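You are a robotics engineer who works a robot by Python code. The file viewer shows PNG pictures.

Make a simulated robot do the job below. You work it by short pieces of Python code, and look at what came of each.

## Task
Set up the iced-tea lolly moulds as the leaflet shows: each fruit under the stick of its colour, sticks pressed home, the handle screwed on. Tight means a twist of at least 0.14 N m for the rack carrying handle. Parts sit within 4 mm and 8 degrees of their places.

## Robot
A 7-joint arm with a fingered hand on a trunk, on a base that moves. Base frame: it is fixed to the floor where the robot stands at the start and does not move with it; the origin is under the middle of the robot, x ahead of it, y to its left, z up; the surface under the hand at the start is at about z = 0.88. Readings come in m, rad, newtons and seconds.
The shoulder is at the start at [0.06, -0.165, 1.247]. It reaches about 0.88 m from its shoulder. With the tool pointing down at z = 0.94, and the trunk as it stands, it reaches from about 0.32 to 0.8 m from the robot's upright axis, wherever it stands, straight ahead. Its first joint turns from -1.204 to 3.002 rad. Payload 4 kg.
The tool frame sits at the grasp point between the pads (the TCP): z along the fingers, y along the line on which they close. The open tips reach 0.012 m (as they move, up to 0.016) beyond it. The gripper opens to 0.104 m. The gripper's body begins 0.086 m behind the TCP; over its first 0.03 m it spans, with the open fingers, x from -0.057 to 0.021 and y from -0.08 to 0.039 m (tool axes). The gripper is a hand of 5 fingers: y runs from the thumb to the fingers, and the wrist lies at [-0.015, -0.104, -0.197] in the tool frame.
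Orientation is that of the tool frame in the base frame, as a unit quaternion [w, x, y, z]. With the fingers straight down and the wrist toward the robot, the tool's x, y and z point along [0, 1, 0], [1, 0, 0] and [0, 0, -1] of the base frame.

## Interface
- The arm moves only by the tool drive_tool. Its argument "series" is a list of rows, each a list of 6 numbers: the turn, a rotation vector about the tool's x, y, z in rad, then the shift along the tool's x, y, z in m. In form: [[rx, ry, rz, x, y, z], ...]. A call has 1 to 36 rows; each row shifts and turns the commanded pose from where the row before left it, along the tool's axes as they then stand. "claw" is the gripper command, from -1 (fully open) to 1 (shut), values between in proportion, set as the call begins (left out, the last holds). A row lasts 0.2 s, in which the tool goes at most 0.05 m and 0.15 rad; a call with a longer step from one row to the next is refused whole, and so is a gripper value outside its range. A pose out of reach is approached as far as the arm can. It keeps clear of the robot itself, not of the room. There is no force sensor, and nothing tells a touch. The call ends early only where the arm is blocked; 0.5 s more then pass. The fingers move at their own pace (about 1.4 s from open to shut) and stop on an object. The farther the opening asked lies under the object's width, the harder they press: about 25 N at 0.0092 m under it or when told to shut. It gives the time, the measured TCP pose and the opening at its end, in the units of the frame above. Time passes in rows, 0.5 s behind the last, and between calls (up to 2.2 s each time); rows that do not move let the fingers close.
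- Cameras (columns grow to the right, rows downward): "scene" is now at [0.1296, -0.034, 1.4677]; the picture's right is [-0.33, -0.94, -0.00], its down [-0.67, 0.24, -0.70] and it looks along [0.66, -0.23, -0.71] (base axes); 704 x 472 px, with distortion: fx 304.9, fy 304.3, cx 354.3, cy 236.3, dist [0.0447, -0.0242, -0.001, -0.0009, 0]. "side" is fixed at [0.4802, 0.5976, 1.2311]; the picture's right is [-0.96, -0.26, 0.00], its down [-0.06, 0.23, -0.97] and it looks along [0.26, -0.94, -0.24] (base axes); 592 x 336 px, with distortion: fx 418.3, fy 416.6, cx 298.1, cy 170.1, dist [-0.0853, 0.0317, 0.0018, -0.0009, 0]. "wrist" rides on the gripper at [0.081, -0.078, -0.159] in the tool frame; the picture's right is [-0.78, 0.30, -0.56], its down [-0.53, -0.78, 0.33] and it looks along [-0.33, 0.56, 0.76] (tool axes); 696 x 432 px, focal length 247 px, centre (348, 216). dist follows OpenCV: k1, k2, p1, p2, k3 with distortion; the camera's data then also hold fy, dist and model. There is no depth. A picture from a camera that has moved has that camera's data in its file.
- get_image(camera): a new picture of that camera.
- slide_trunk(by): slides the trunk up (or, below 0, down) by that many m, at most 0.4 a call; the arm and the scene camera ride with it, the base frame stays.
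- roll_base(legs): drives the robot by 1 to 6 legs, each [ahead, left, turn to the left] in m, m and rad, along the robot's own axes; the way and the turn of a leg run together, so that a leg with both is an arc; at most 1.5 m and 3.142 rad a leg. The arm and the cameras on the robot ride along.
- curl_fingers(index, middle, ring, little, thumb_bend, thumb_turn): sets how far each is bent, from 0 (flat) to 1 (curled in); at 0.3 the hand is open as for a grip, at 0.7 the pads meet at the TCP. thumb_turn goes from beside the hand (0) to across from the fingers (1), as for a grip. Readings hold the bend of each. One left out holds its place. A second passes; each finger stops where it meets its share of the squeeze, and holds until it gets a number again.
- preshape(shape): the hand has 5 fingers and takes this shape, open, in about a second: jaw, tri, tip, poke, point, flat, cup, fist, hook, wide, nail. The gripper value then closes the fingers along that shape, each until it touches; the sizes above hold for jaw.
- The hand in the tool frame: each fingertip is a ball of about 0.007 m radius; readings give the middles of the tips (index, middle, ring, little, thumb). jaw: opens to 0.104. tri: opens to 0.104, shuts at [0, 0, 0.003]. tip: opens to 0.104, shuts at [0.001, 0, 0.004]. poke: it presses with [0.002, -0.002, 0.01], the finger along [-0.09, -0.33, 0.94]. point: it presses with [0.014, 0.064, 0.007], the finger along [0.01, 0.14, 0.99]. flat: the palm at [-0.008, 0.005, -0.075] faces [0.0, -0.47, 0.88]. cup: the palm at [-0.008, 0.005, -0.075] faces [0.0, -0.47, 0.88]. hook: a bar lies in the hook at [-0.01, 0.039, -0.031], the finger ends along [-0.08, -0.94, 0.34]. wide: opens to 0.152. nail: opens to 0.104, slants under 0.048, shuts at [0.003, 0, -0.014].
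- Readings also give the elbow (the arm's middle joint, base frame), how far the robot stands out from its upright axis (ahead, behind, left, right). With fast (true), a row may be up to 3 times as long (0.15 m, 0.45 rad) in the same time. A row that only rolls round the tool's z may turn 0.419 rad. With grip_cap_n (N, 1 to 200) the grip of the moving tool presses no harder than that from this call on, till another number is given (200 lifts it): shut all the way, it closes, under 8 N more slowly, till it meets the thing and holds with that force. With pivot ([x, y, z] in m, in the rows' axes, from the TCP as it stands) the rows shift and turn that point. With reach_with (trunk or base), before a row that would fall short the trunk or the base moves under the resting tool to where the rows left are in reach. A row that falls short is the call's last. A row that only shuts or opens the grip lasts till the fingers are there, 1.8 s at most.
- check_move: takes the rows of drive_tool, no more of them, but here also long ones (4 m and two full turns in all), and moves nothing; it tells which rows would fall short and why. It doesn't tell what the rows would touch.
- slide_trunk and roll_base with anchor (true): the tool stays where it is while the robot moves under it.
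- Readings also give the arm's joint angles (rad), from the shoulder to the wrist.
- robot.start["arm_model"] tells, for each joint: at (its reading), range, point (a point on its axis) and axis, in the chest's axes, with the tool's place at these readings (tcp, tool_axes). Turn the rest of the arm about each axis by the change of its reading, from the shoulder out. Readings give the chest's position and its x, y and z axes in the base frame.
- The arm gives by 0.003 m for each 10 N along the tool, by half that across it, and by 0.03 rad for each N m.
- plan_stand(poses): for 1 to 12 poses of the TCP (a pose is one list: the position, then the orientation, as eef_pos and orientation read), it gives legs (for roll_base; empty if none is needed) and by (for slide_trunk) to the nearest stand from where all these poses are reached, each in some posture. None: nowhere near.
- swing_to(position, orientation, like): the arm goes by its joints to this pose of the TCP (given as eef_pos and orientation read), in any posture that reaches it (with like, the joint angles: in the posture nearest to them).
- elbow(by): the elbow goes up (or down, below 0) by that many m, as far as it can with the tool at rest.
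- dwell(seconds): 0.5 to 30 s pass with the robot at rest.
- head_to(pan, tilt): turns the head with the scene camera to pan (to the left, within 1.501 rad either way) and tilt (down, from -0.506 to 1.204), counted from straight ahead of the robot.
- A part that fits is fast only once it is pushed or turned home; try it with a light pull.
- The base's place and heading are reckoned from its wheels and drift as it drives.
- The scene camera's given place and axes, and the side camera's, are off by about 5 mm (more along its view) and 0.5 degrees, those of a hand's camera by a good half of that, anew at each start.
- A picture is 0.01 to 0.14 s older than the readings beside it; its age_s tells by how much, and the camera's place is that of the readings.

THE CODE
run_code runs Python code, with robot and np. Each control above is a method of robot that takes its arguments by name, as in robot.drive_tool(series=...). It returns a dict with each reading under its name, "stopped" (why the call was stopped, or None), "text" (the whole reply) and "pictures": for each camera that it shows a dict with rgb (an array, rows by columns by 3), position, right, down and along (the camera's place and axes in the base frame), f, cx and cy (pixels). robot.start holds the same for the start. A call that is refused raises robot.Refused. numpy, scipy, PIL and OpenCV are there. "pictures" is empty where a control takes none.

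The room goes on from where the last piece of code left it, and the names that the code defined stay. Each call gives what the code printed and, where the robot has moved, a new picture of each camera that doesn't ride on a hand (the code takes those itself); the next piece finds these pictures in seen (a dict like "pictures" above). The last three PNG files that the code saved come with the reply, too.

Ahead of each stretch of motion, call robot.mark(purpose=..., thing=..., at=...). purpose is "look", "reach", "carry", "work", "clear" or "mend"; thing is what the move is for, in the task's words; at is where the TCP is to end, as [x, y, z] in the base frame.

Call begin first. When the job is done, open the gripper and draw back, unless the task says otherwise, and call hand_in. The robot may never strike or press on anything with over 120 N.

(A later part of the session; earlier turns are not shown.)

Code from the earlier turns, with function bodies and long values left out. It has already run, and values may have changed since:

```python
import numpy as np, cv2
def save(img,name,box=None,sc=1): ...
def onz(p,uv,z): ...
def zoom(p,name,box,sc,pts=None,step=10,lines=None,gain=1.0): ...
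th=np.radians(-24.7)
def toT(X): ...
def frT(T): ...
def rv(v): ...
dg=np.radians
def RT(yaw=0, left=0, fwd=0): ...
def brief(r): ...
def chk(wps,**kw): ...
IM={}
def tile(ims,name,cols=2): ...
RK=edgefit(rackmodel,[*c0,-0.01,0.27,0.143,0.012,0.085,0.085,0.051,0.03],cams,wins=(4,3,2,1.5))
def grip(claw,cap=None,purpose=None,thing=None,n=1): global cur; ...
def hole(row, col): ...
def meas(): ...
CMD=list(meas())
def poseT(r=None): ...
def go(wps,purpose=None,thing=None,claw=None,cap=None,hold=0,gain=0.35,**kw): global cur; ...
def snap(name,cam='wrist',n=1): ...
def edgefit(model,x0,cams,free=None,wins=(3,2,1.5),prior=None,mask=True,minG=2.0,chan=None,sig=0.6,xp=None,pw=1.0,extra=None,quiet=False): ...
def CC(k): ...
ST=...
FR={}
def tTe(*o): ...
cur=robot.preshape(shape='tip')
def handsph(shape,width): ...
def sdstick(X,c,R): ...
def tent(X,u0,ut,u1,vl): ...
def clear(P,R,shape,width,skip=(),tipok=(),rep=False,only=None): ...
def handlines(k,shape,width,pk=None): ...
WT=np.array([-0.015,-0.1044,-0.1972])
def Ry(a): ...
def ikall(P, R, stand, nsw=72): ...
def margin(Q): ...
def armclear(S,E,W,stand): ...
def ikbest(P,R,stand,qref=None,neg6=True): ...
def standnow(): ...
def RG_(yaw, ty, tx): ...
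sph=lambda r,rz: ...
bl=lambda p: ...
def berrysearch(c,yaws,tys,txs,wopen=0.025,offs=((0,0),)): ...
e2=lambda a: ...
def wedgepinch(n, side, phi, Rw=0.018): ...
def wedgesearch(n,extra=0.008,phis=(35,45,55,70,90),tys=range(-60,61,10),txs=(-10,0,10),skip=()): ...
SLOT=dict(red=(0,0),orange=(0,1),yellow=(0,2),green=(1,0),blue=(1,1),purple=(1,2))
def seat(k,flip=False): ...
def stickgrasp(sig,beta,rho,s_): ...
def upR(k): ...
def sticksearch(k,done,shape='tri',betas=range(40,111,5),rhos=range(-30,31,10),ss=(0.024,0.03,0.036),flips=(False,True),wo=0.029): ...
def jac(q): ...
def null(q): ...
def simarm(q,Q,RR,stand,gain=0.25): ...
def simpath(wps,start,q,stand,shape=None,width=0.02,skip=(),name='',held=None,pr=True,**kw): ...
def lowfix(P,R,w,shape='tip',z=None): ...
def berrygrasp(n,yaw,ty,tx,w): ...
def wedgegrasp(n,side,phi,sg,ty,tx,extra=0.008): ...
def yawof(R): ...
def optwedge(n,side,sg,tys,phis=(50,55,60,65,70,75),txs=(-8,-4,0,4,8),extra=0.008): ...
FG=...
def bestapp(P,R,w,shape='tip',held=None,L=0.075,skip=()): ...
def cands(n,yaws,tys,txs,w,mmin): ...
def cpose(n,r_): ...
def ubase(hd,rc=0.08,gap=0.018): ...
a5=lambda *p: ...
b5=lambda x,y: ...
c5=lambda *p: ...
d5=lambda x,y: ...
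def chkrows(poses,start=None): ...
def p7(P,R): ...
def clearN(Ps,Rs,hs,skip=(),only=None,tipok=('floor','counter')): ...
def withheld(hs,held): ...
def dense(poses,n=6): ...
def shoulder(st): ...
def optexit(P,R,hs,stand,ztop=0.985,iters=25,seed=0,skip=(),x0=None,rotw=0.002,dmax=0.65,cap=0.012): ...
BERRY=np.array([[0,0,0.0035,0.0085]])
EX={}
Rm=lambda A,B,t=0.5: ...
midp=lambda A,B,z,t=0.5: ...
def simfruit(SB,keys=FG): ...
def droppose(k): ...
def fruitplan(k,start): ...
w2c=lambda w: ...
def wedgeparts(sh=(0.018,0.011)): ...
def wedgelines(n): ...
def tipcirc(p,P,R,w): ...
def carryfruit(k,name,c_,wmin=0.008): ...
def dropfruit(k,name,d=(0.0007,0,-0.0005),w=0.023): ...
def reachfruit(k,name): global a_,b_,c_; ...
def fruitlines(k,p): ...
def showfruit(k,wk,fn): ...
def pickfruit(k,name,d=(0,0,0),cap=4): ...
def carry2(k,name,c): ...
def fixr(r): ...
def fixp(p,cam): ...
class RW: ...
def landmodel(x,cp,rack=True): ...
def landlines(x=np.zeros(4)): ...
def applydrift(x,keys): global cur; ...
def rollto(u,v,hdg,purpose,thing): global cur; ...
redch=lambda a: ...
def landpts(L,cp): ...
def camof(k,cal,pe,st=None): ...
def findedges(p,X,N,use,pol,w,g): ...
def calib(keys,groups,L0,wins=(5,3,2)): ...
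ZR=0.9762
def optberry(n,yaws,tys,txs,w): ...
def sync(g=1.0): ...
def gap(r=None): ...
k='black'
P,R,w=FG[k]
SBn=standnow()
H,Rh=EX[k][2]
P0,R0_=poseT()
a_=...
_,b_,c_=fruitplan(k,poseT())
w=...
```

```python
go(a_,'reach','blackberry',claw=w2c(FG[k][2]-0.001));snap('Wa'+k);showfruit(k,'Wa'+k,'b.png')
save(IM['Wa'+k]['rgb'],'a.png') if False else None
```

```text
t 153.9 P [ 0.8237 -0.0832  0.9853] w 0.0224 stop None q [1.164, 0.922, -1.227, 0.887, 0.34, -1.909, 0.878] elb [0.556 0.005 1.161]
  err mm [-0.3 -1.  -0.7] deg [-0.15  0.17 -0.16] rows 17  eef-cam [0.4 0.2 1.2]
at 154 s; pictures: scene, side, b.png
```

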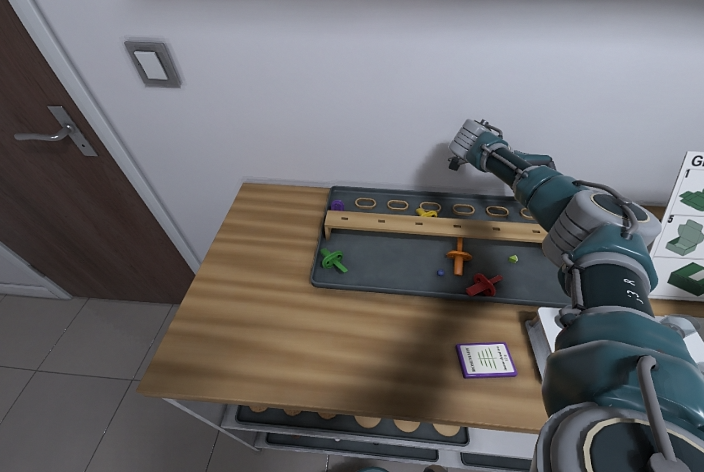

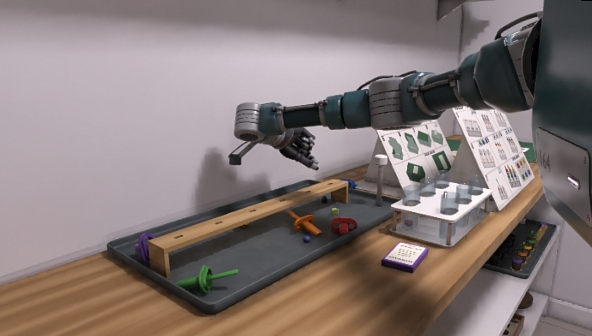

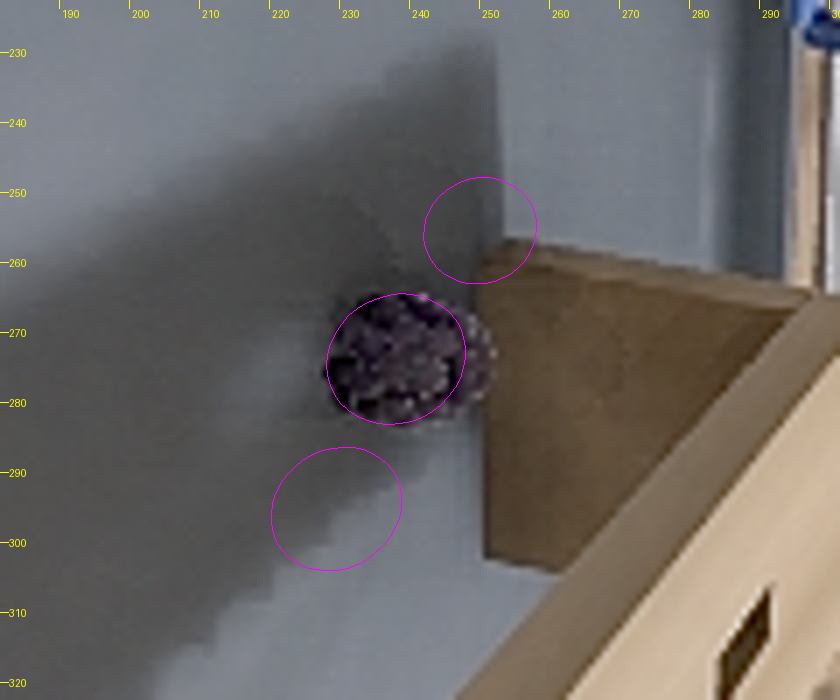

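```python
p=CC('Wablack')
zoom(p,'a.png',(0,0,696,432),1.8,lines=landlines()+fruitlines('black',p),gain=1.3,step=50)
print(FR)
```

```text
{'rasp': array([0.8092, 0.337 , 0.8934]), 'black': array([ 0.7928, -0.0861,  0.8928]), 'blue': array([0.6712, 0.1369, 0.8928])}
at 154 s; pictures: a.png
```

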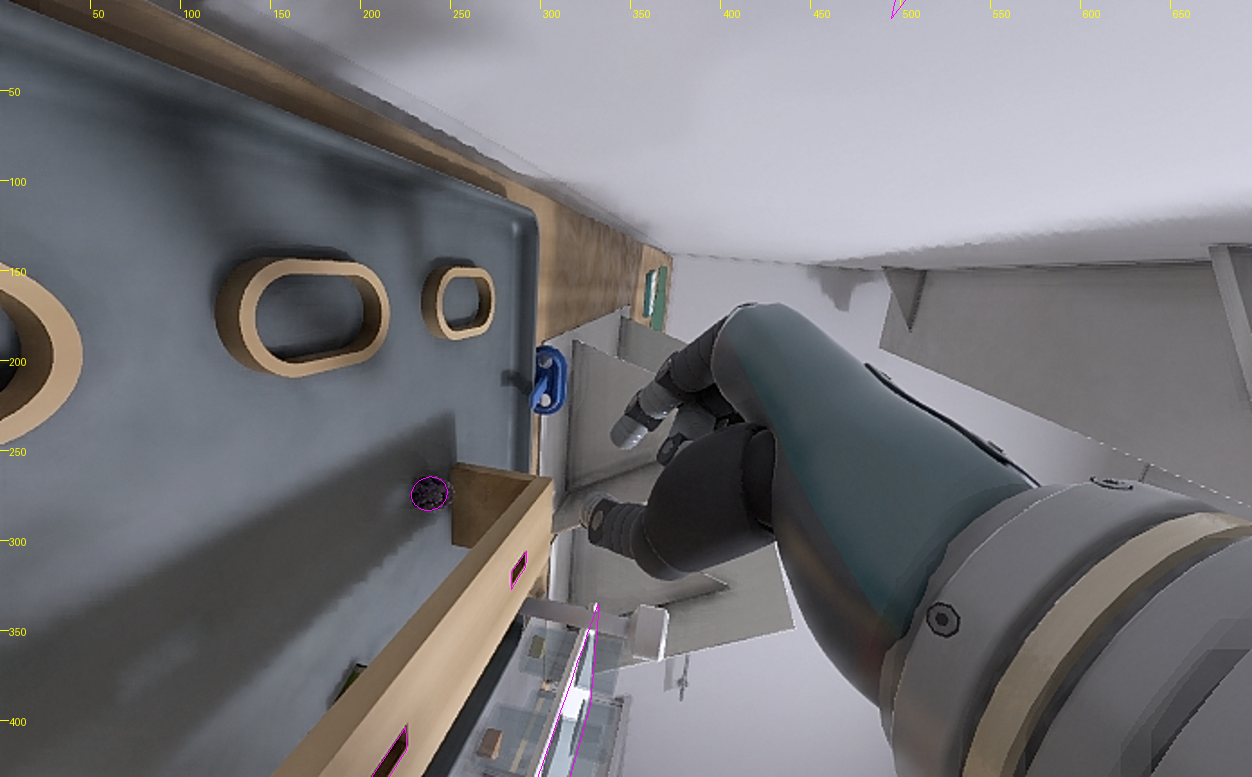

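```python
sync(0.7)
d=np.array([0,-0.0007,0.0003])
go([(x[0]+d,*x[1:]) for x in b_],'reach','blackberry');snap('Wb'+k)
zoom(CC('Wb'+k),'b.png',(280,200,400,310),7,lines=fruitlines(k,CC('Wb'+k))+tipcirc(CC('Wb'+k),*FG[k]),gain=1.8)
print(meas())
```

```text
t 155.9 P [ 0.7943 -0.0858  0.8977] w 0.0224 stop None q [1.056, 0.838, -1.22, 0.691, 0.461, -1.822, 0.942] elb [0.557 0.027 1.127]
  err mm [-0.6 -0.1 -0.3] deg [-0.15  0.03  0.11] rows 9  eef-cam [ 0.1 -0.4  0.3]
(array([ 0.7943, -0.0856,  0.8976]), array([[ 0.5154,  0.5462, -0.6604],
       [ 0.3343, -0.8377, -0.432 ],
       [-0.7891,  0.0019, -0.6143]]))
at 156 s; pictures: scene, side, b.png
```

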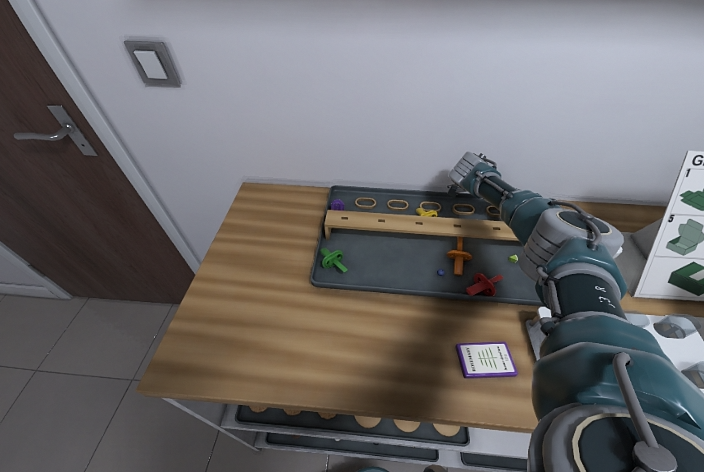

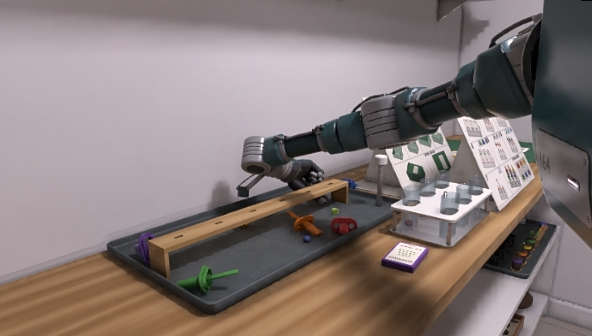

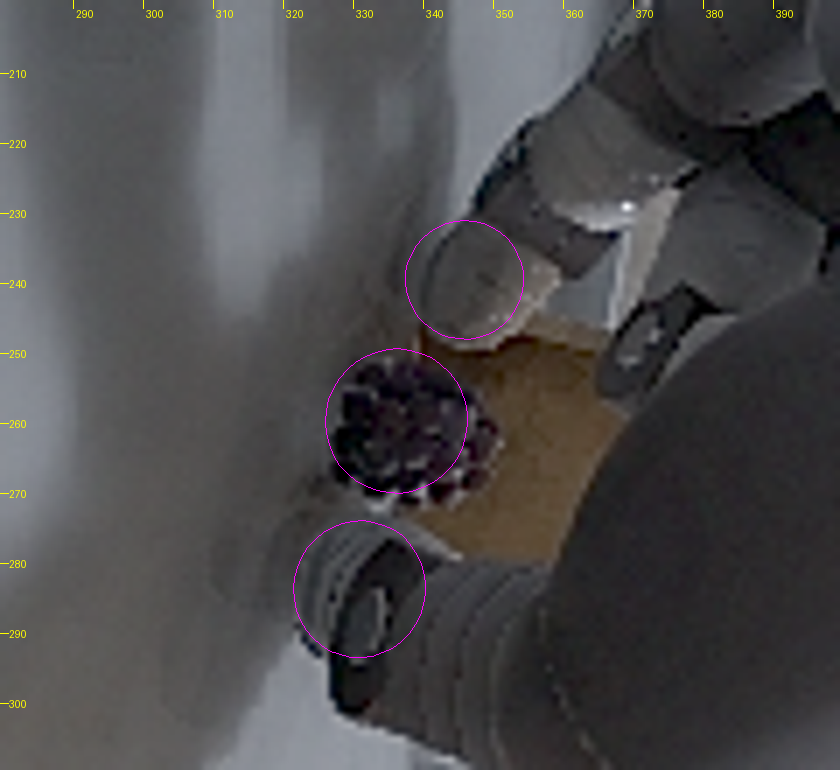

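```python
grip(1,4,'reach','blackberry');snap('Wg'+k);print('gap',gap())
i1=zoom(CC('Wg'+k),None,(290,210,390,310),7,gain=1.8)
if gap()>0.009:
    go([(x[0]+d,*x[1:]) for x in c_[:3]],'carry','blackberry');snap('Wc'+k);print('gap',gap())
    tile([i1,zoom(CC('Wc'+k),None,(290,210,390,310),7,gain=1.8)],'b.png')
else: i1.save('b.png')
```

```text
t 157.0 P [ 0.7957 -0.0862  0.8969] w 0.0104 stop None q [1.058, 0.838, -1.22, 0.691, 0.459, -1.822, 0.942] elb [0.557 0.026 1.127]
  tips [[0.0007, 0.0121, 0.0039], [-0.0085, -0.0027, -0.0499], [-0.0245, -0.0067, -0.0584], [-0.0358, -0.0084, -0.0647], [-0.0006, -0.0148, 0.0023]] [0.65, 0.95, 0.97, 0.98, 0.64, 1.0]
gap 0.0126
t 159.1 P [ 0.8251 -0.0817  0.9866] w 0.0083 stop None q [1.173, 0.923, -1.237, 0.895, 0.344, -1.913, 0.878] elb [0.557 0.006 1.159]
  err mm [0.3 1.2 0.3] deg [-0.23  0.11  0.07] rows 7  eef-cam [1.8 0.4 1.3]
gap 0.0127
at 159 s; pictures: scene, side, b.png
```

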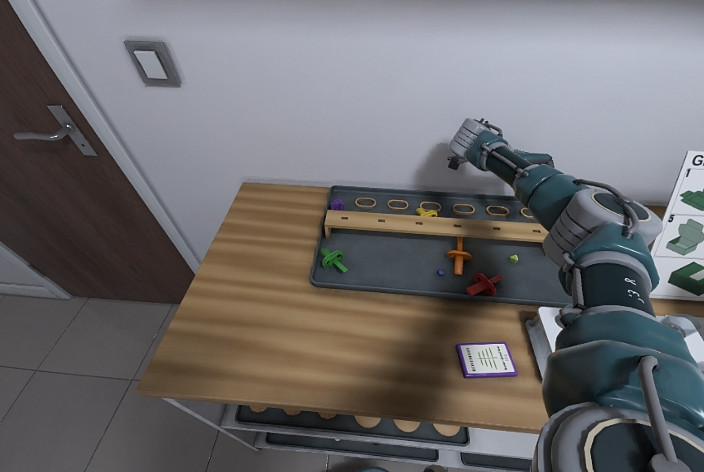

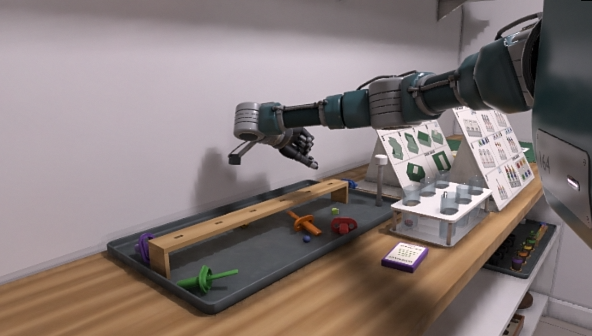

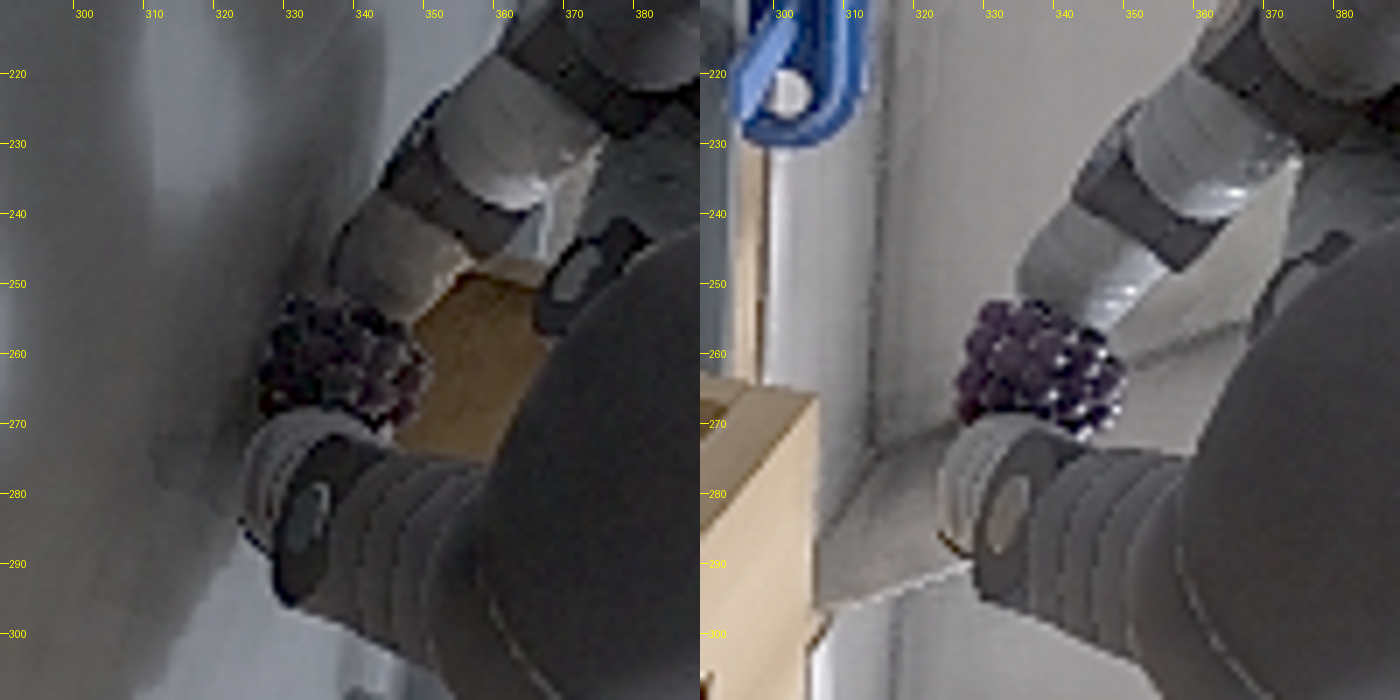

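```python
def seat(k,flip=False):
    return hole(*SLOT[k])+[0.0005,0,ZR],(rv([0,0,RK[3]+(np.pi if flip else 0)])@np.array([[0,1,0],[-1,0,0],[0,0,1.]]).T)
def pickpose(k,g,Rk=None,c=None):
    p,R=stickgrasp(*g);Rk=upR(k) if Rk is None else Rk;c=ST[k][0] if c is None else c;return c+Rk@p,Rk@R
def inspose(k,g,flip=False,dz=0):
    p,R=stickgrasp(*g);c,R2=seat(k,flip);return c+R2@p+[0,0,dz],R2@R
FG['lime']=wedgegrasp('lime',-1,63,-1,-49,-3);FG['blue']=berrygrasp('blue',20,0,0,0.025)
KP={'dblack':droppose('black'),'plime':FG['lime'][:2],'dlime':droppose('lime'),'pblue':FG['blue'][:2],'dblue':droppose('blue'),
 'pred':pickpose('red',(1,55,-15,.033)),'ired':inspose('red',(1,55,-15,.033)),'por':pickpose('orange',(1,62,10,.036)),'ior':inspose('orange',(1,62,10,.036)),
 'pyel':pickpose('yellow',(1,105,0,.02)),'iyel':inspose('yellow',(1,60,0,.034)),'pgr':pickpose('green',(1,88,-10,.018)),'igr':inspose('green',(1,88,-10,.018)),'igr60':inspose('green',(1,60,0,.034)),
 'pbl':(np.array([0.817,-0.185,0.91]),RG_(0,0,0)),'ibl':inspose('blue',(1,60,0,.034)),'ppu':(np.array([0.85,0.39,0.908]),RG_(-90,0,0)),'ipu':inspose('purple',(1,60,0,.034))}
import time
t0=time.time();print(' '*22,' '.join('%6s'%n for n in KP))
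for hd in (-30,-15,0,15):
  for v in (0.15,0.25,0.35,0.45):
    st=np.array([0.13,v,dg(hd),1.2445]);r=[ikbest(*KP[n],st) for n in KP]
    print('hd %3d v %.2f        '%(hd,v),' '.join('%6.2f'%x[0] if x[2] is not None else ' d%.2f'%x[1] for x in r))
print(time.time()-t0)
```

```text
dblack  plime  dlime  pblue  dblue   pred   ired    por    ior   pyel   iyel    pgr    igr  igr60    pbl    ibl    ppu    ipu
hd -30 v 0.15           0.30   0.36   0.15   0.42   0.30   0.45   0.14   0.17   0.26  d0.75   0.27  d0.77   0.10  -0.01   0.39  -0.03  d0.91   0.06
hd -30 v 0.25           0.50   0.37   0.31   0.50   0.50   0.50   0.19   0.16   0.32  d0.72   0.44  d0.71   0.22  -0.02  d0.69   0.08  d0.85   0.25
hd -30 v 0.35           0.50   0.40   0.50   0.50   0.50   0.50   0.35   0.09   0.47  d0.71   0.50  -0.46   0.36   0.11  d0.73   0.29  d0.81   0.50
hd -30 v 0.45           0.50   0.44   0.50   0.50   0.50   0.50   0.50   0.10   0.50  d0.70   0.50  -0.03   0.50   0.33  d0.79   0.50  d0.78   0.50
hd -15 v 0.15           0.18   0.35   0.01   0.50   0.18   0.50   0.01   0.16   0.13  d0.71   0.15  d0.74   0.07  d0.21   0.50  d0.20  d0.87  -0.04
hd -15 v 0.25           0.44   0.36   0.19   0.50   0.42   0.50   0.07   0.17   0.19  d0.68   0.33  d0.68   0.16  d0.21   0.50  -0.01  d0.82   0.17
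hd -15 v 0.35           0.50   0.40   0.44   0.50   0.50   0.50   0.24   0.10   0.35  d0.66   0.50   0.04   0.30   0.02  d0.70   0.21  d0.77   0.45
hd -15 v 0.45           0.50   0.43   0.50   0.50   0.50   0.50   0.49   0.09   0.50   0.24   0.50   0.31   0.50   0.25  d0.76   0.50  d0.73   0.50
hd   0 v 0.15           0.11   0.35  d0.21   0.50   0.09   0.50  d0.21   0.17   0.01  d0.67   0.06  d0.70   0.07  d0.18   0.38  d0.18  d0.83  d0.21
hd   0 v 0.25           0.39   0.36   0.11   0.50   0.37   0.44  -0.02   0.16   0.09   0.47   0.26   0.06   0.13  d0.18   0.50  -0.06  d0.77   0.14
hd   0 v 0.35           0.50   0.39   0.39   0.50   0.50   0.47   0.17   0.17   0.27   0.50   0.50   0.36   0.28  -0.03  d0.67   0.18  d0.73   0.43
hd   0 v 0.45           0.50   0.43   0.50   0.50   0.50   0.50   0.44   0.14   0.50   0.50   0.50   0.45   0.50   0.22  d0.73   0.48  d0.69   0.50
hd  15 v 0.15           0.09   0.33  d0.19   0.50   0.07   0.35  d0.18   0.15  -0.08   0.50   0.02  d0.66   0.06  d0.16   0.49  d0.17  d0.79  d0.21
hd  15 v 0.25           0.40   0.37   0.09   0.48   0.37   0.31  -0.07   0.16   0.03   0.50   0.25   0.39   0.08  d0.17   0.50  -0.06  d0.73   0.16
hd  15 v 0.35           0.50   0.45   0.39   0.50   0.42   0.36   0.15   0.23   0.25   0.50   0.50   0.41   0.26  -0.02   0.46   0.20  d0.68   0.47
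hd  15 v 0.45           0.50   0.50   0.39   0.50   0.50   0.50   0.44   0.18   0.50   0.50   0.50   0.41   0.34   0.25  d0.72   0.50   0.41   0.50
1.688856601715088
at 159 s; pictures: none, as the robot has not moved
```

```python
KP['pbl']=(np.array([0.817,-0.185,0.91]),RT(0,25,0))
KP['ppu2']=(np.array([0.85,0.39,0.908]),RG_(-90,0,0))
print(' '*22,' '.join('%6s'%n for n in KP))
for hd in (10,15,20,25):
  for v in (0.38,0.42,0.46):
    st=np.array([0.135,v,dg(hd),1.2445]);r=[ikbest(*KP[n],st) for n in KP]
    print('hd %3d v %.2f        '%(hd,v),' '.join('%6.2f'%x[0] if x[2] is not None else ' d%.2f'%x[1] for x in r))
for st in ([0.135,0.42,dg(15),1.2445],[0.135,0.42,dg(25),1.2445],[0.1155,0.26,0,1.2445]):
    st=np.array(st);print(st)
    print(' '.join('%d:%.2f'%(y,ikbest(np.array([0.505,-0.154,1.06]),RG_(y,0,0),st)[0]) for y in range(-180,180,20)))
for y in range(-180,180,20): print(y,clear(np.array([0.505,-0.154,1.05]),RG_(y,0,0),'tri',0.045,rep=True,skip=['handle']))
```

```text
dblack  plime  dlime  pblue  dblue   pred   ired    por    ior   pyel   iyel    pgr    igr  igr60    pbl    ibl    ppu    ipu   ppu2
hd  10 v 0.38           0.50   0.42   0.45   0.50   0.48   0.41   0.22   0.16   0.32   0.50   0.50   0.41   0.34   0.04   0.50   0.27  d0.68   0.50  d0.68
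hd  10 v 0.42           0.50   0.43   0.42   0.50   0.50   0.47   0.34   0.18   0.43   0.50   0.50   0.43   0.39   0.14   0.50   0.40  d0.67   0.50  d0.67
hd  10 v 0.46           0.50   0.48   0.43   0.50   0.50   0.50   0.46   0.18   0.50   0.50   0.50   0.44   0.42   0.26  d0.67   0.50   0.36   0.50   0.36
hd  15 v 0.38           0.50   0.48   0.42   0.50   0.46   0.38   0.23   0.24   0.32   0.50   0.50   0.43   0.22   0.05   0.50   0.29  d0.67   0.50  d0.67
hd  15 v 0.42           0.50   0.50   0.40   0.50   0.50   0.44   0.35   0.23   0.43   0.50   0.50   0.43   0.28   0.16   0.50   0.42   0.40   0.50   0.40
hd  15 v 0.46           0.50   0.50   0.38   0.50   0.50   0.50   0.47   0.18   0.50   0.50   0.50   0.42   0.35   0.28  d0.67   0.50   0.41   0.50   0.41
hd  20 v 0.38           0.50   0.50   0.37   0.50   0.44   0.36   0.24   0.25   0.33   0.50   0.50   0.42   0.18   0.07   0.50   0.31   0.38   0.50   0.38
hd  20 v 0.42           0.50   0.50   0.38   0.50   0.50   0.43   0.36   0.25   0.44   0.50   0.50   0.40   0.20   0.18   0.50   0.44   0.40   0.50   0.40
hd  20 v 0.46           0.50   0.50   0.37   0.50   0.50   0.50   0.49   0.22   0.50   0.50   0.50   0.40   0.22   0.30  d0.66   0.50   0.41   0.50   0.41
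hd  25 v 0.38           0.50   0.50   0.33   0.50   0.43   0.34   0.26   0.26   0.34   0.50   0.50   0.40   0.10   0.09   0.50   0.34   0.38   0.50   0.38
hd  25 v 0.42           0.50   0.50   0.32   0.50   0.50   0.41   0.38   0.25   0.46   0.50   0.50   0.38   0.12   0.21   0.50   0.48   0.40   0.50   0.40
hd  25 v 0.46           0.50   0.50   0.31   0.50   0.50   0.50   0.50   0.25   0.50   0.50   0.50   0.41   0.18   0.33  d0.66   0.50   0.40   0.50   0.40
[0.135  0.42   0.2618 1.2445]
-180:0.44 -160:0.50 -140:0.50 -120:0.50 -100:0.50 -80:0.50 -60:0.50 -40:0.50 -20:0.50 0:0.50 20:0.50 40:0.49 60:0.47 80:0.30 100:0.19 120:0.16 140:0.19 160:0.30
[0.135  0.42   0.4363 1.2445]
-180:0.47 -160:0.50 -140:0.50 -120:0.50 -100:0.50 -80:0.50 -60:0.50 -40:0.50 -20:0.50 0:0.50 20:0.48 40:0.43 60:0.42 80:0.27 100:0.17 120:0.12 140:0.20 160:0.31
[0.1155 0.26   0.     1.2445]
-180:0.24 -160:0.16 -140:0.17 -120:0.33 -100:0.42 -80:0.31 -60:0.24 -40:0.23 -20:0.28 0:0.37 20:0.50 40:0.50 60:0.50 80:0.50 100:0.45 120:0.35 140:0.33 160:0.32
-180 {'cups': np.float64(62.0), 'leaflet': np.float64(73.2), 'rack': np.float64(94.5), 'shelf': np.float64(136.8), 'counter': np.float64(156.5)}
-160 {'cups': np.float64(62.0), 'rack': np.float64(94.5), 'leaflet': np.float64(98.9), 'shelf': np.float64(145.7), 'counter': np.float64(156.5)}
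-140 {'cups': np.float64(62.0), 'rack': np.float64(94.5), 'leaflet': np.float64(116.8), 'counter': np.float64(156.5), 'rim': np.float64(160.5)}
-120 {'cups': np.float64(62.4), 'rack': np.float64(94.5), 'leaflet': np.float64(107.3), 'counter': np.float64(156.5), 'rim': np.float64(164.6)}
-100 {'cups': np.float64(64.4), 'rack': np.float64(94.5), 'leaflet': np.float64(102.4), 'counter': np.float64(156.5), 'rim': np.float64(169.9)}
-80 {'cups': np.float64(64.3), 'rack': np.float64(94.5), 'leaflet': np.float64(103.7), 'counter': np.float64(156.5), 'rim': np.float64(164.6)}
-60 {'cups': np.float64(62.4), 'rack': np.float64(94.5), 'leaflet': np.float64(103.2), 'counter': np.float64(156.5), 'rim': np.float64(160.0)}
-40 {'cups': np.float64(62.0), 'rack': np.float64(94.5), 'leaflet': np.float64(108.3), 'counter': np.float64(156.5), 'rim': np.float64(157.2)}
-20 {'cups': np.float64(62.0), 'rack': np.float64(94.5), 'leaflet': np.float64(100.2), 'rim': np.float64(156.2), 'counter': np.float64(156.5)}
0 {'cups': np.float64(62.0), 'rack': np.float64(94.5), 'leaflet': np.float64(99.0), 'counter': np.float64(156.5), 'rim': np.float64(156.7)}
20 {'cups': np.float64(62.0), 'rack': np.float64(94.5), 'leaflet': np.float64(104.8), 'rim': np.float64(156.2), 'counter': np.float64(156.5)}
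40 {'cups': np.float64(62.0), 'rack': np.float64(94.5), 'leaflet': np.float64(104.3), 'counter': np.float64(156.5), 'rim': np.float64(157.4)}
60 {'cups': np.float64(62.4), 'leaflet': np.float64(93.3), 'rack': np.float64(94.5), 'counter': np.float64(156.5), 'rim': np.float64(160.2)}
80 {'leaflet': np.float64(61.9), 'cups': np.float64(64.3), 'rack': np.float64(94.5), 'counter': np.float64(156.5), 'rim': np.float64(164.6)}
100 {'leaflet': np.float64(54.3), 'cups': np.float64(64.4), 'rack': np.float64(94.5), 'counter': np.float64(156.5), 'rim': np.float64(170.0)}
120 {'cups': np.float64(62.4), 'leaflet': np.float64(63.2), 'rack': np.float64(94.5), 'counter': np.float64(156.5), 'rim': np.float64(164.5)}
140 {'cups': np.float64(62.0), 'leaflet': np.float64(66.4), 'rack': np.float64(94.5), 'shelf': np.float64(148.4), 'counter': np.float64(156.5)}
160 {'leaflet': np.float64(59.4), 'cups': np.float64(62.0), 'rack': np.float64(94.5), 'shelf': np.float64(137.6), 'counter': np.float64(156.5)}
at 159 s; pictures: none, as the robot has not moved
```

```python
SCst=np.array([0.13,0.44,dg(17),1.2445]);SB_=standnow();print(SB_)
D,Rd=droppose('black');P0,Ra=poseT()
X=(np.array([0.60,-0.19,1.06]),Rm(Ra,Rd,0.95))
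w1=[(np.array([0.77,-0.10,1.04]),Rm(Ra,Rd,0.3)),X]
st,q,_=simpath(w1,poseT(),cur['joint angles'],SB_,'tip',0.014,held=BERRY)
Rz=rv([0,0,SCst[2]-SB_[2]]);st2=(Rz@(st[0]-[SB_[0],SB_[1],0])+[SCst[0],SCst[1],0],Rz@st[1]);print(st2[0],yawof(st2[1]))
w2=[(D+[0,0,0.03],Rd),(D,Rd,0.018)]
st3,q,_=simpath(w2,st2,q,SCst,'tip',0.014,held=BERRY*[1,1,1,0.8])
chk(w1)
```

```text
[0.1427 0.2775 0.4331 1.2408]
           rows 10 ikerr 0.0mm jm 0.11 arm 0.099 body 0.135 dq 0.25 q [ 1.11  2.34 -1.42  1.98  1.43 -0.69  0.25] E [ 0.19 -0.16  1.34] {'wall': 23.4, 'handle': 27.9, 'bench': 37.8}
[ 0.5195 -0.0854  1.06  ] -10.4
           rows 9 ikerr 0.0mm jm 0.21 arm 0.203 body 0.134 dq 0.29 q [ 1.62  2.28 -1.75  1.35  1.91 -0.83 -0.85] E [ 0.12 -0.01  1.23] {'cups': 2.4, 'rack': 34.9, 'leaflet': 35.9}
every row is in reach
fingertips at the last pose, as now bent (base frame): [[0.475, -0.429, 1.055], [0.465, -0.42, 1.116], [0.456, -0.432, 1.126], [0.45, -0.44, 1.134], [0.451, -0.417, 1.057]]
at 159 s; pictures: scene, side
```

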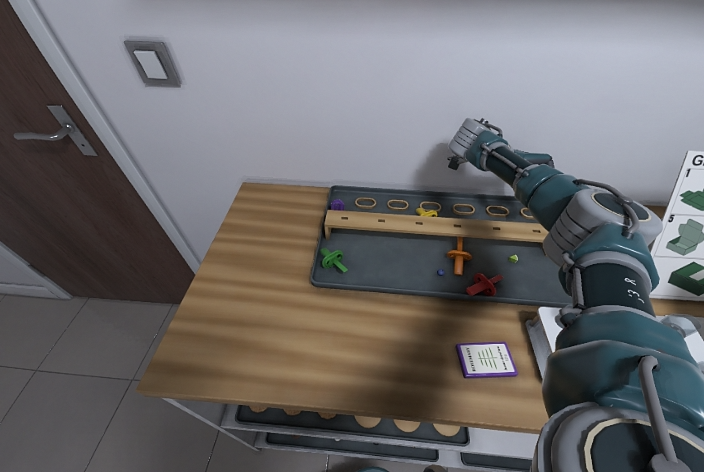

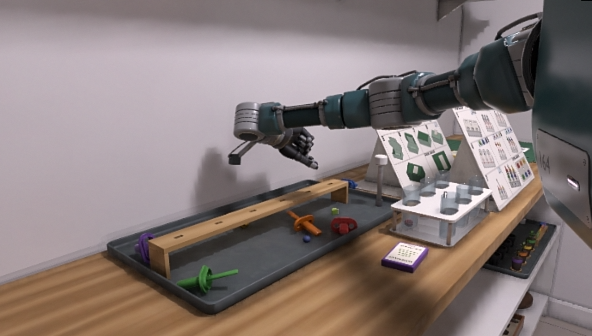

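```python
X=(np.array([0.61,-0.16,1.06]),Rm(Ra,Rd,0.9))
w1=[(np.array([0.77,-0.095,1.045]),Rm(Ra,Rd,0.3)),X]
st,q,_=simpath(w1,poseT(),cur['joint angles'],SB_,'tip',0.014,held=BERRY)
go(w1,'carry','blackberry');print(gap());snap('Wx1')
def rollto(u,v,hdg,purpose,thing,anchor=False):
    global cur
    b=cur['robot x, y, heading'];dh=th+hdg-b[2];D=rv([0,0,-b[2]])[:2,:2]@(frT([u,v,0])[:2]-b[:2]);leg=(rv([0,0,-dh/2])[:2,:2]@D)/np.sinc(dh/2/np.pi)
    Pn=frT(CMD[0]) if anchor else frT([u,v,0])+rv([0,0,dh])@(frT(CMD[0])-[b[0],b[1],0]);robot.mark(purpose=purpose,thing=thing,at=Pn.tolist())
    a={'anchor':True} if anchor else {}
    cur=robot.roll_base(legs=[[float(leg[0]),float(leg[1]),float(dh)]],**a);brief(cur);print('base',toT(np.array(cur['robot x, y, heading'])*[1,1,0]),np.degrees(cur['robot x, y, heading'][2]-th))
print(toT(np.array(cur['robot x, y, heading'])*[1,1,0]))
if not cur['stopped'] and gap()>0.009:
    rollto(0.128,0.44,dg(17),'carry','blackberry',anchor=True);print(cur['text']);CMD[0],CMD[1]=meas();print(gap(),standnow())
    snap('Wx2');snap('Sx2','scene')
    zoom(CC('Wx2'),'a.png',(0,0,696,432),1.8,lines=landlines(),gain=1.2,step=50)
```

```text
rows 10 ikerr 0.0mm jm 0.11 arm 0.098 body 0.141 dq 0.25 q [ 1.09  2.3  -1.36  2.07  1.25 -0.79  0.5 ] E [ 0.21 -0.16  1.34] {'wall': 23.1, 'handle': 30.6, 'bench': 38.1}
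t 162.1 P [ 0.6097 -0.1608  1.0595] w 0.0091 stop None q [1.133, 2.285, -1.381, 2.089, 1.206, -0.819, 0.52] elb [ 0.201 -0.167  1.34 ]
  err mm [-0.9 -0.5  0. ] deg [ 0.07 -0.28  0.1 ] rows 10  eef-cam [ 1.1 -0.6 -1. ]
0.0126
[0.1347 0.2799 0.    ]
t 165.8 P [ 0.61   -0.1638  1.0585] w 0.0091 stop None q [1.152, 2.056, -1.367, 1.569, 1.553, -0.759, -0.077] elb [ 0.203 -0.038  1.309]
base [ 0.1316  0.4365 -0.    ] 17.07966132476005
time_s: 165.8
eef_pos: [0.4857, -0.4037, 1.0585]
orientation: [0.054, 0.859, 0.496, -0.113]
width: 0.0091
shape: tip
bend: [0.66, 0.98, 1.0, 1.0, 0.65, 1.0]
fingertips: [[0.0009, 0.0118, 0.0046], [-0.0078, -0.0029, -0.0538], [-0.0247, -0.0047, -0.062], [-0.0357, -0.0077, -0.0682], [0.0002, -0.0151, 0.0029]]
joint angles: [1.152, 2.056, -1.367, 1.569, 1.553, -0.759, -0.077]
elbow: [0.1689, -0.1194, 1.3091]
trunk travel left (down, up): [-0.743, 0.167]
robot x, y, heading: [0.302, 0.3416, -0.133]
stands out: [0.336, 0.24, 0.24, 0.761]
chest position: [0.3006, 0.3381, 1.2476]
chest axes: [[0.9907, -0.1358, 0.0], [0.1358, 0.9907, 0.0047], [-0.0007, -0.0046, 1.0]]
head pan, tilt: [-0.349, 0.85]
0.0126 [0.1318 0.4328 0.2981 1.2476]
at 166 s; pictures: scene, side, a.png
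```

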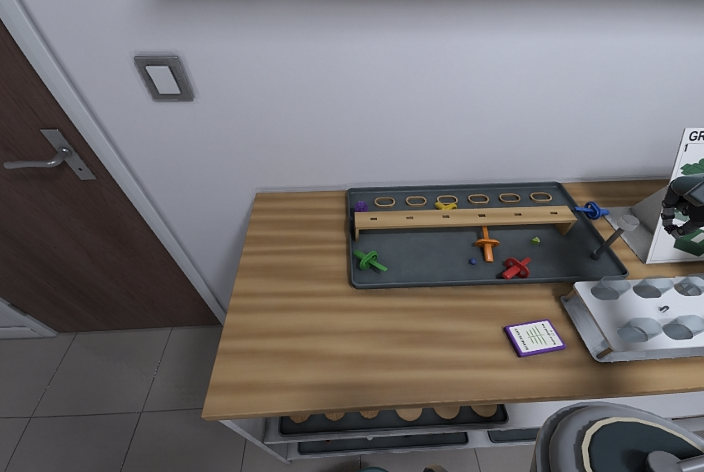

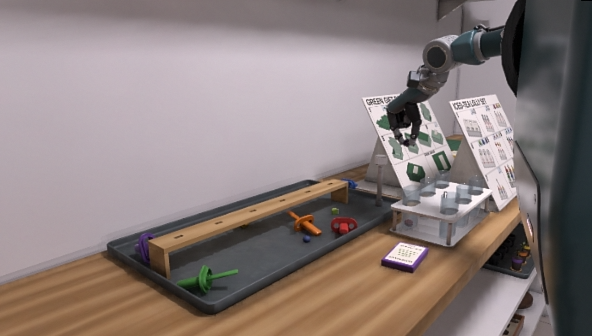

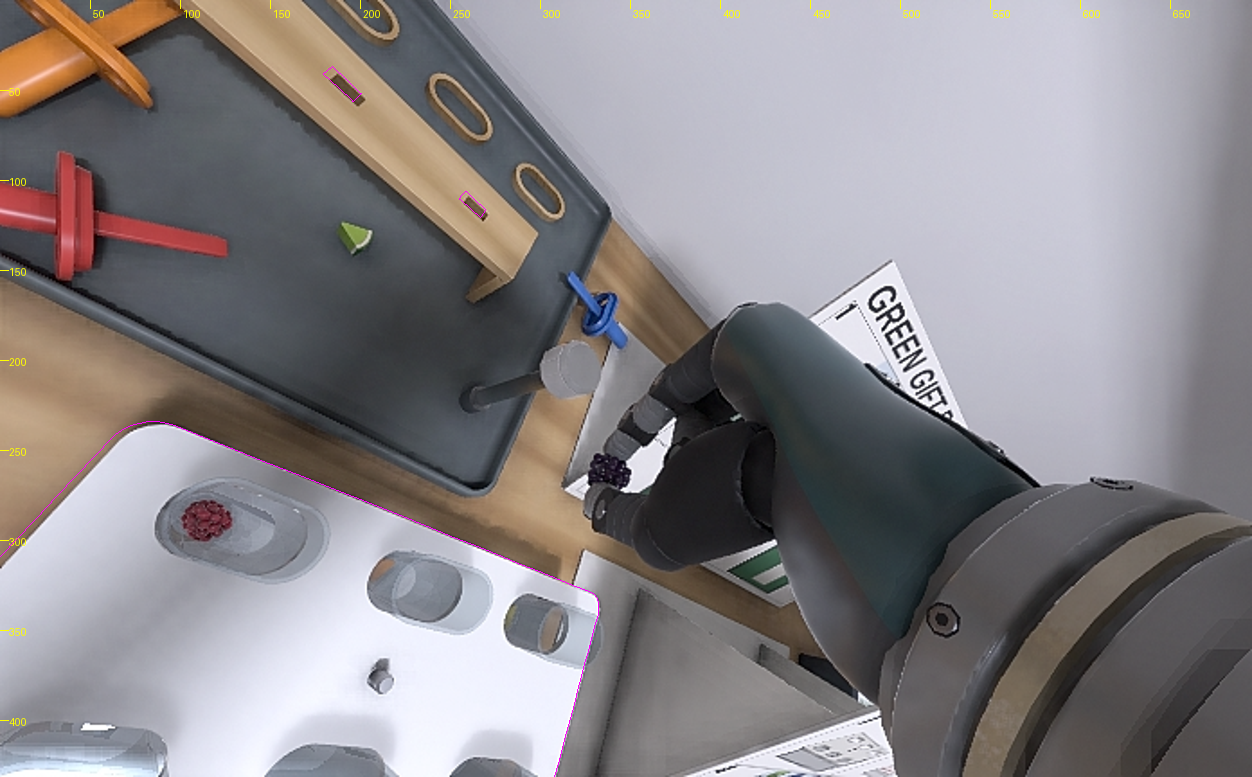

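```python
pr=np.array([0.01,0.01,0.03,0.003])
for ks in (['Wx1'],['Wx2'],['Sx2'],['Wx2','Sx2']):
    x=edgefit(landmodel,np.zeros(4),[CC(n) for n in ks],free=[0,1,2],wins=(4,2.5,1.5),chan=redch,prior=pr);print(ks,(x*1000).round(1))
x=edgefit(landmodel,np.zeros(4),[CC('Wx2')],free=[0,1,2],wins=(4,2.5,1.5),chan=redch,prior=pr)
zoom(CC('Wx2'),'a.png',(0,0,360,432),3,lines=landlines(x),gain=1.2,step=50)
zoom(CC('Sx2'),'b.png',(340,180,704,380),4,lines=landlines(x),gain=1.2,step=50)
```

```text
n [68] med 0.14
['Wx1'] [-0.4 -0.8 -3.7  0. ]
n [67] med 0.15
['Wx2'] [-0.1 -2.8 -4.1  0. ]
n [96] med 0.16
['Sx2'] [-0.5 -1.5 -4.2  0. ]
n [67, 96] med 0.2
['Wx2', 'Sx2'] [-0.2 -2.5 -2.6  0. ]
n [67] med 0.15
at 166 s; pictures: a.png, b.png
```

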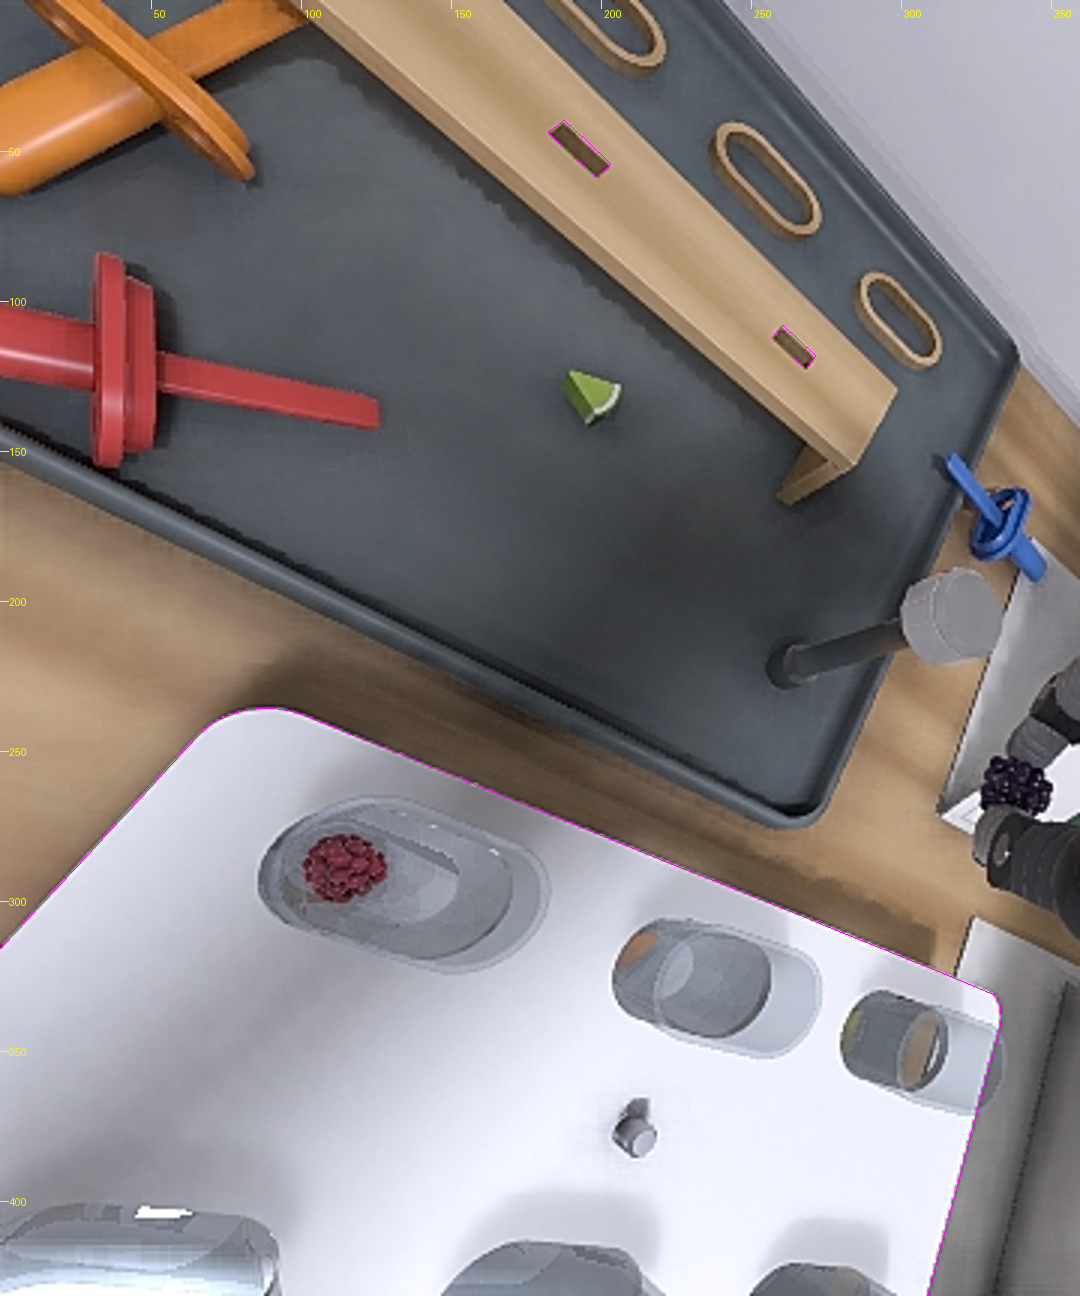

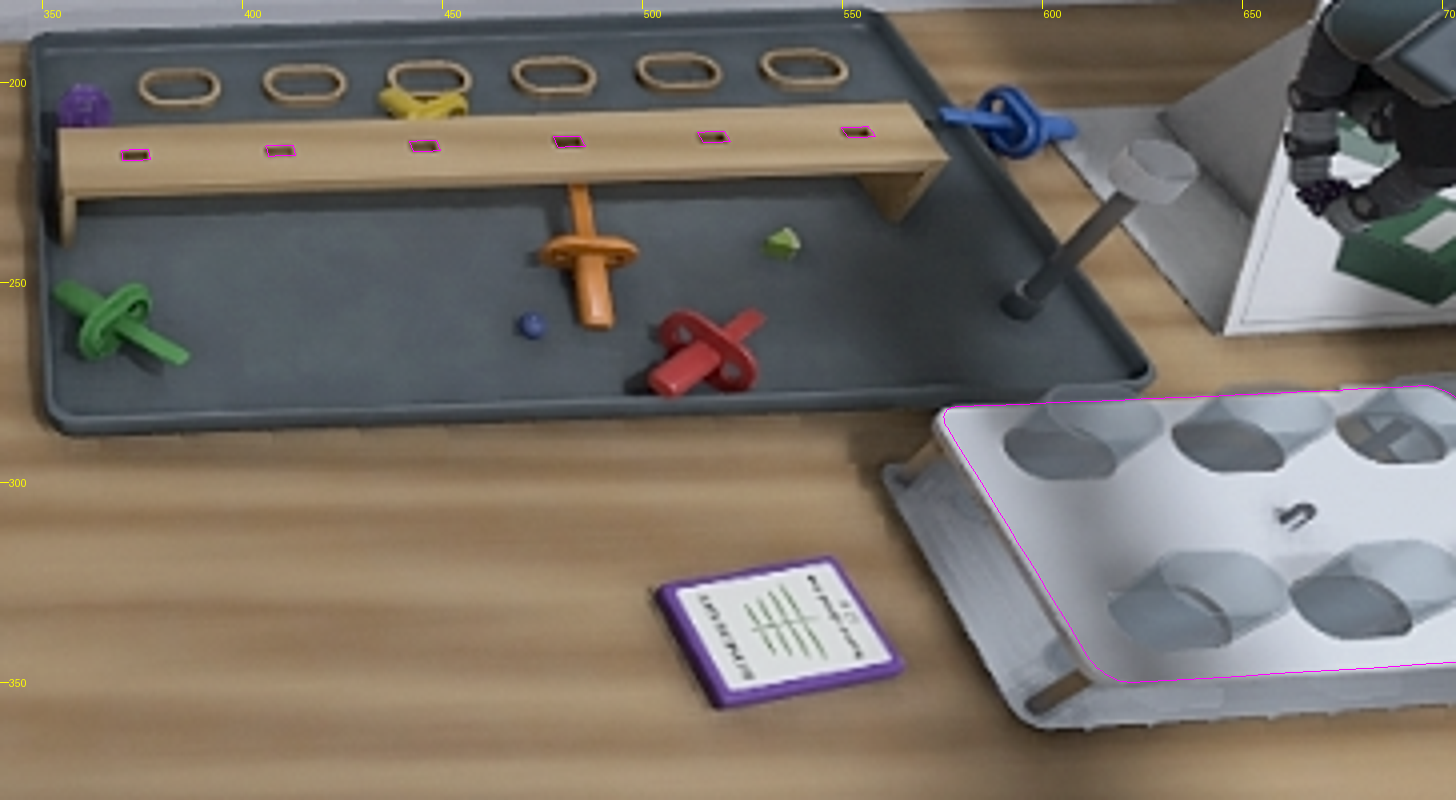

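```python
applydrift(np.array([-0.0002,-0.0025,-0.0035]),['Wx2','Sx2'])
D,Rd=droppose('black');P0,Ra=poseT()
c=[(np.array([0.51,-0.215,1.05]),Rm(Ra,Rd,0.7)),(D+[0,0,0.028],Rd),(D,Rd,0.018)]
simpath(c,poseT(),cur['joint angles'],standnow(),'tip',0.014,held=BERRY*[1,1,1,0.8]);chk(c)
carry2('black','blackberry',c);print(gap())
```

```text
rows 7 ikerr 0.0mm jm 0.27 arm 0.195 body 0.141 dq 0.19 q [ 1.59  2.29 -1.76  1.37  1.93 -0.8  -0.84] E [ 0.11 -0.02  1.24] {'cups': 2.4, 'rack': 34.9, 'leaflet': 35.9}
every row is in reach
fingertips at the last pose, as now bent (base frame): [[0.329, -0.415, 0.988], [0.317, -0.408, 1.048], [0.309, -0.421, 1.058], [0.303, -0.429, 1.066], [0.305, -0.405, 0.99]]
t 167.6 P [ 0.4608 -0.2411  0.9968] w 0.0091 stop None q [1.522, 2.309, -1.73, 1.412, 1.96, -0.78, -0.827] elb [ 0.109 -0.017  1.255]
  err mm [-2.8 -2.2  1.9] deg [ 0.    0.06 -0.24] rows 7  eef-cam [ 2.2 -1.6  0.8]
[[0.0009, 0.0118, 0.0046], [-0.0078, -0.0029, -0.0538], [-0.0247, -0.0047, -0.062], [-0.0357, -0.0077, -0.0682], [0.0002, -0.0151, 0.0029]]
0.0126
at 168 s; pictures: scene, side, a.png
```

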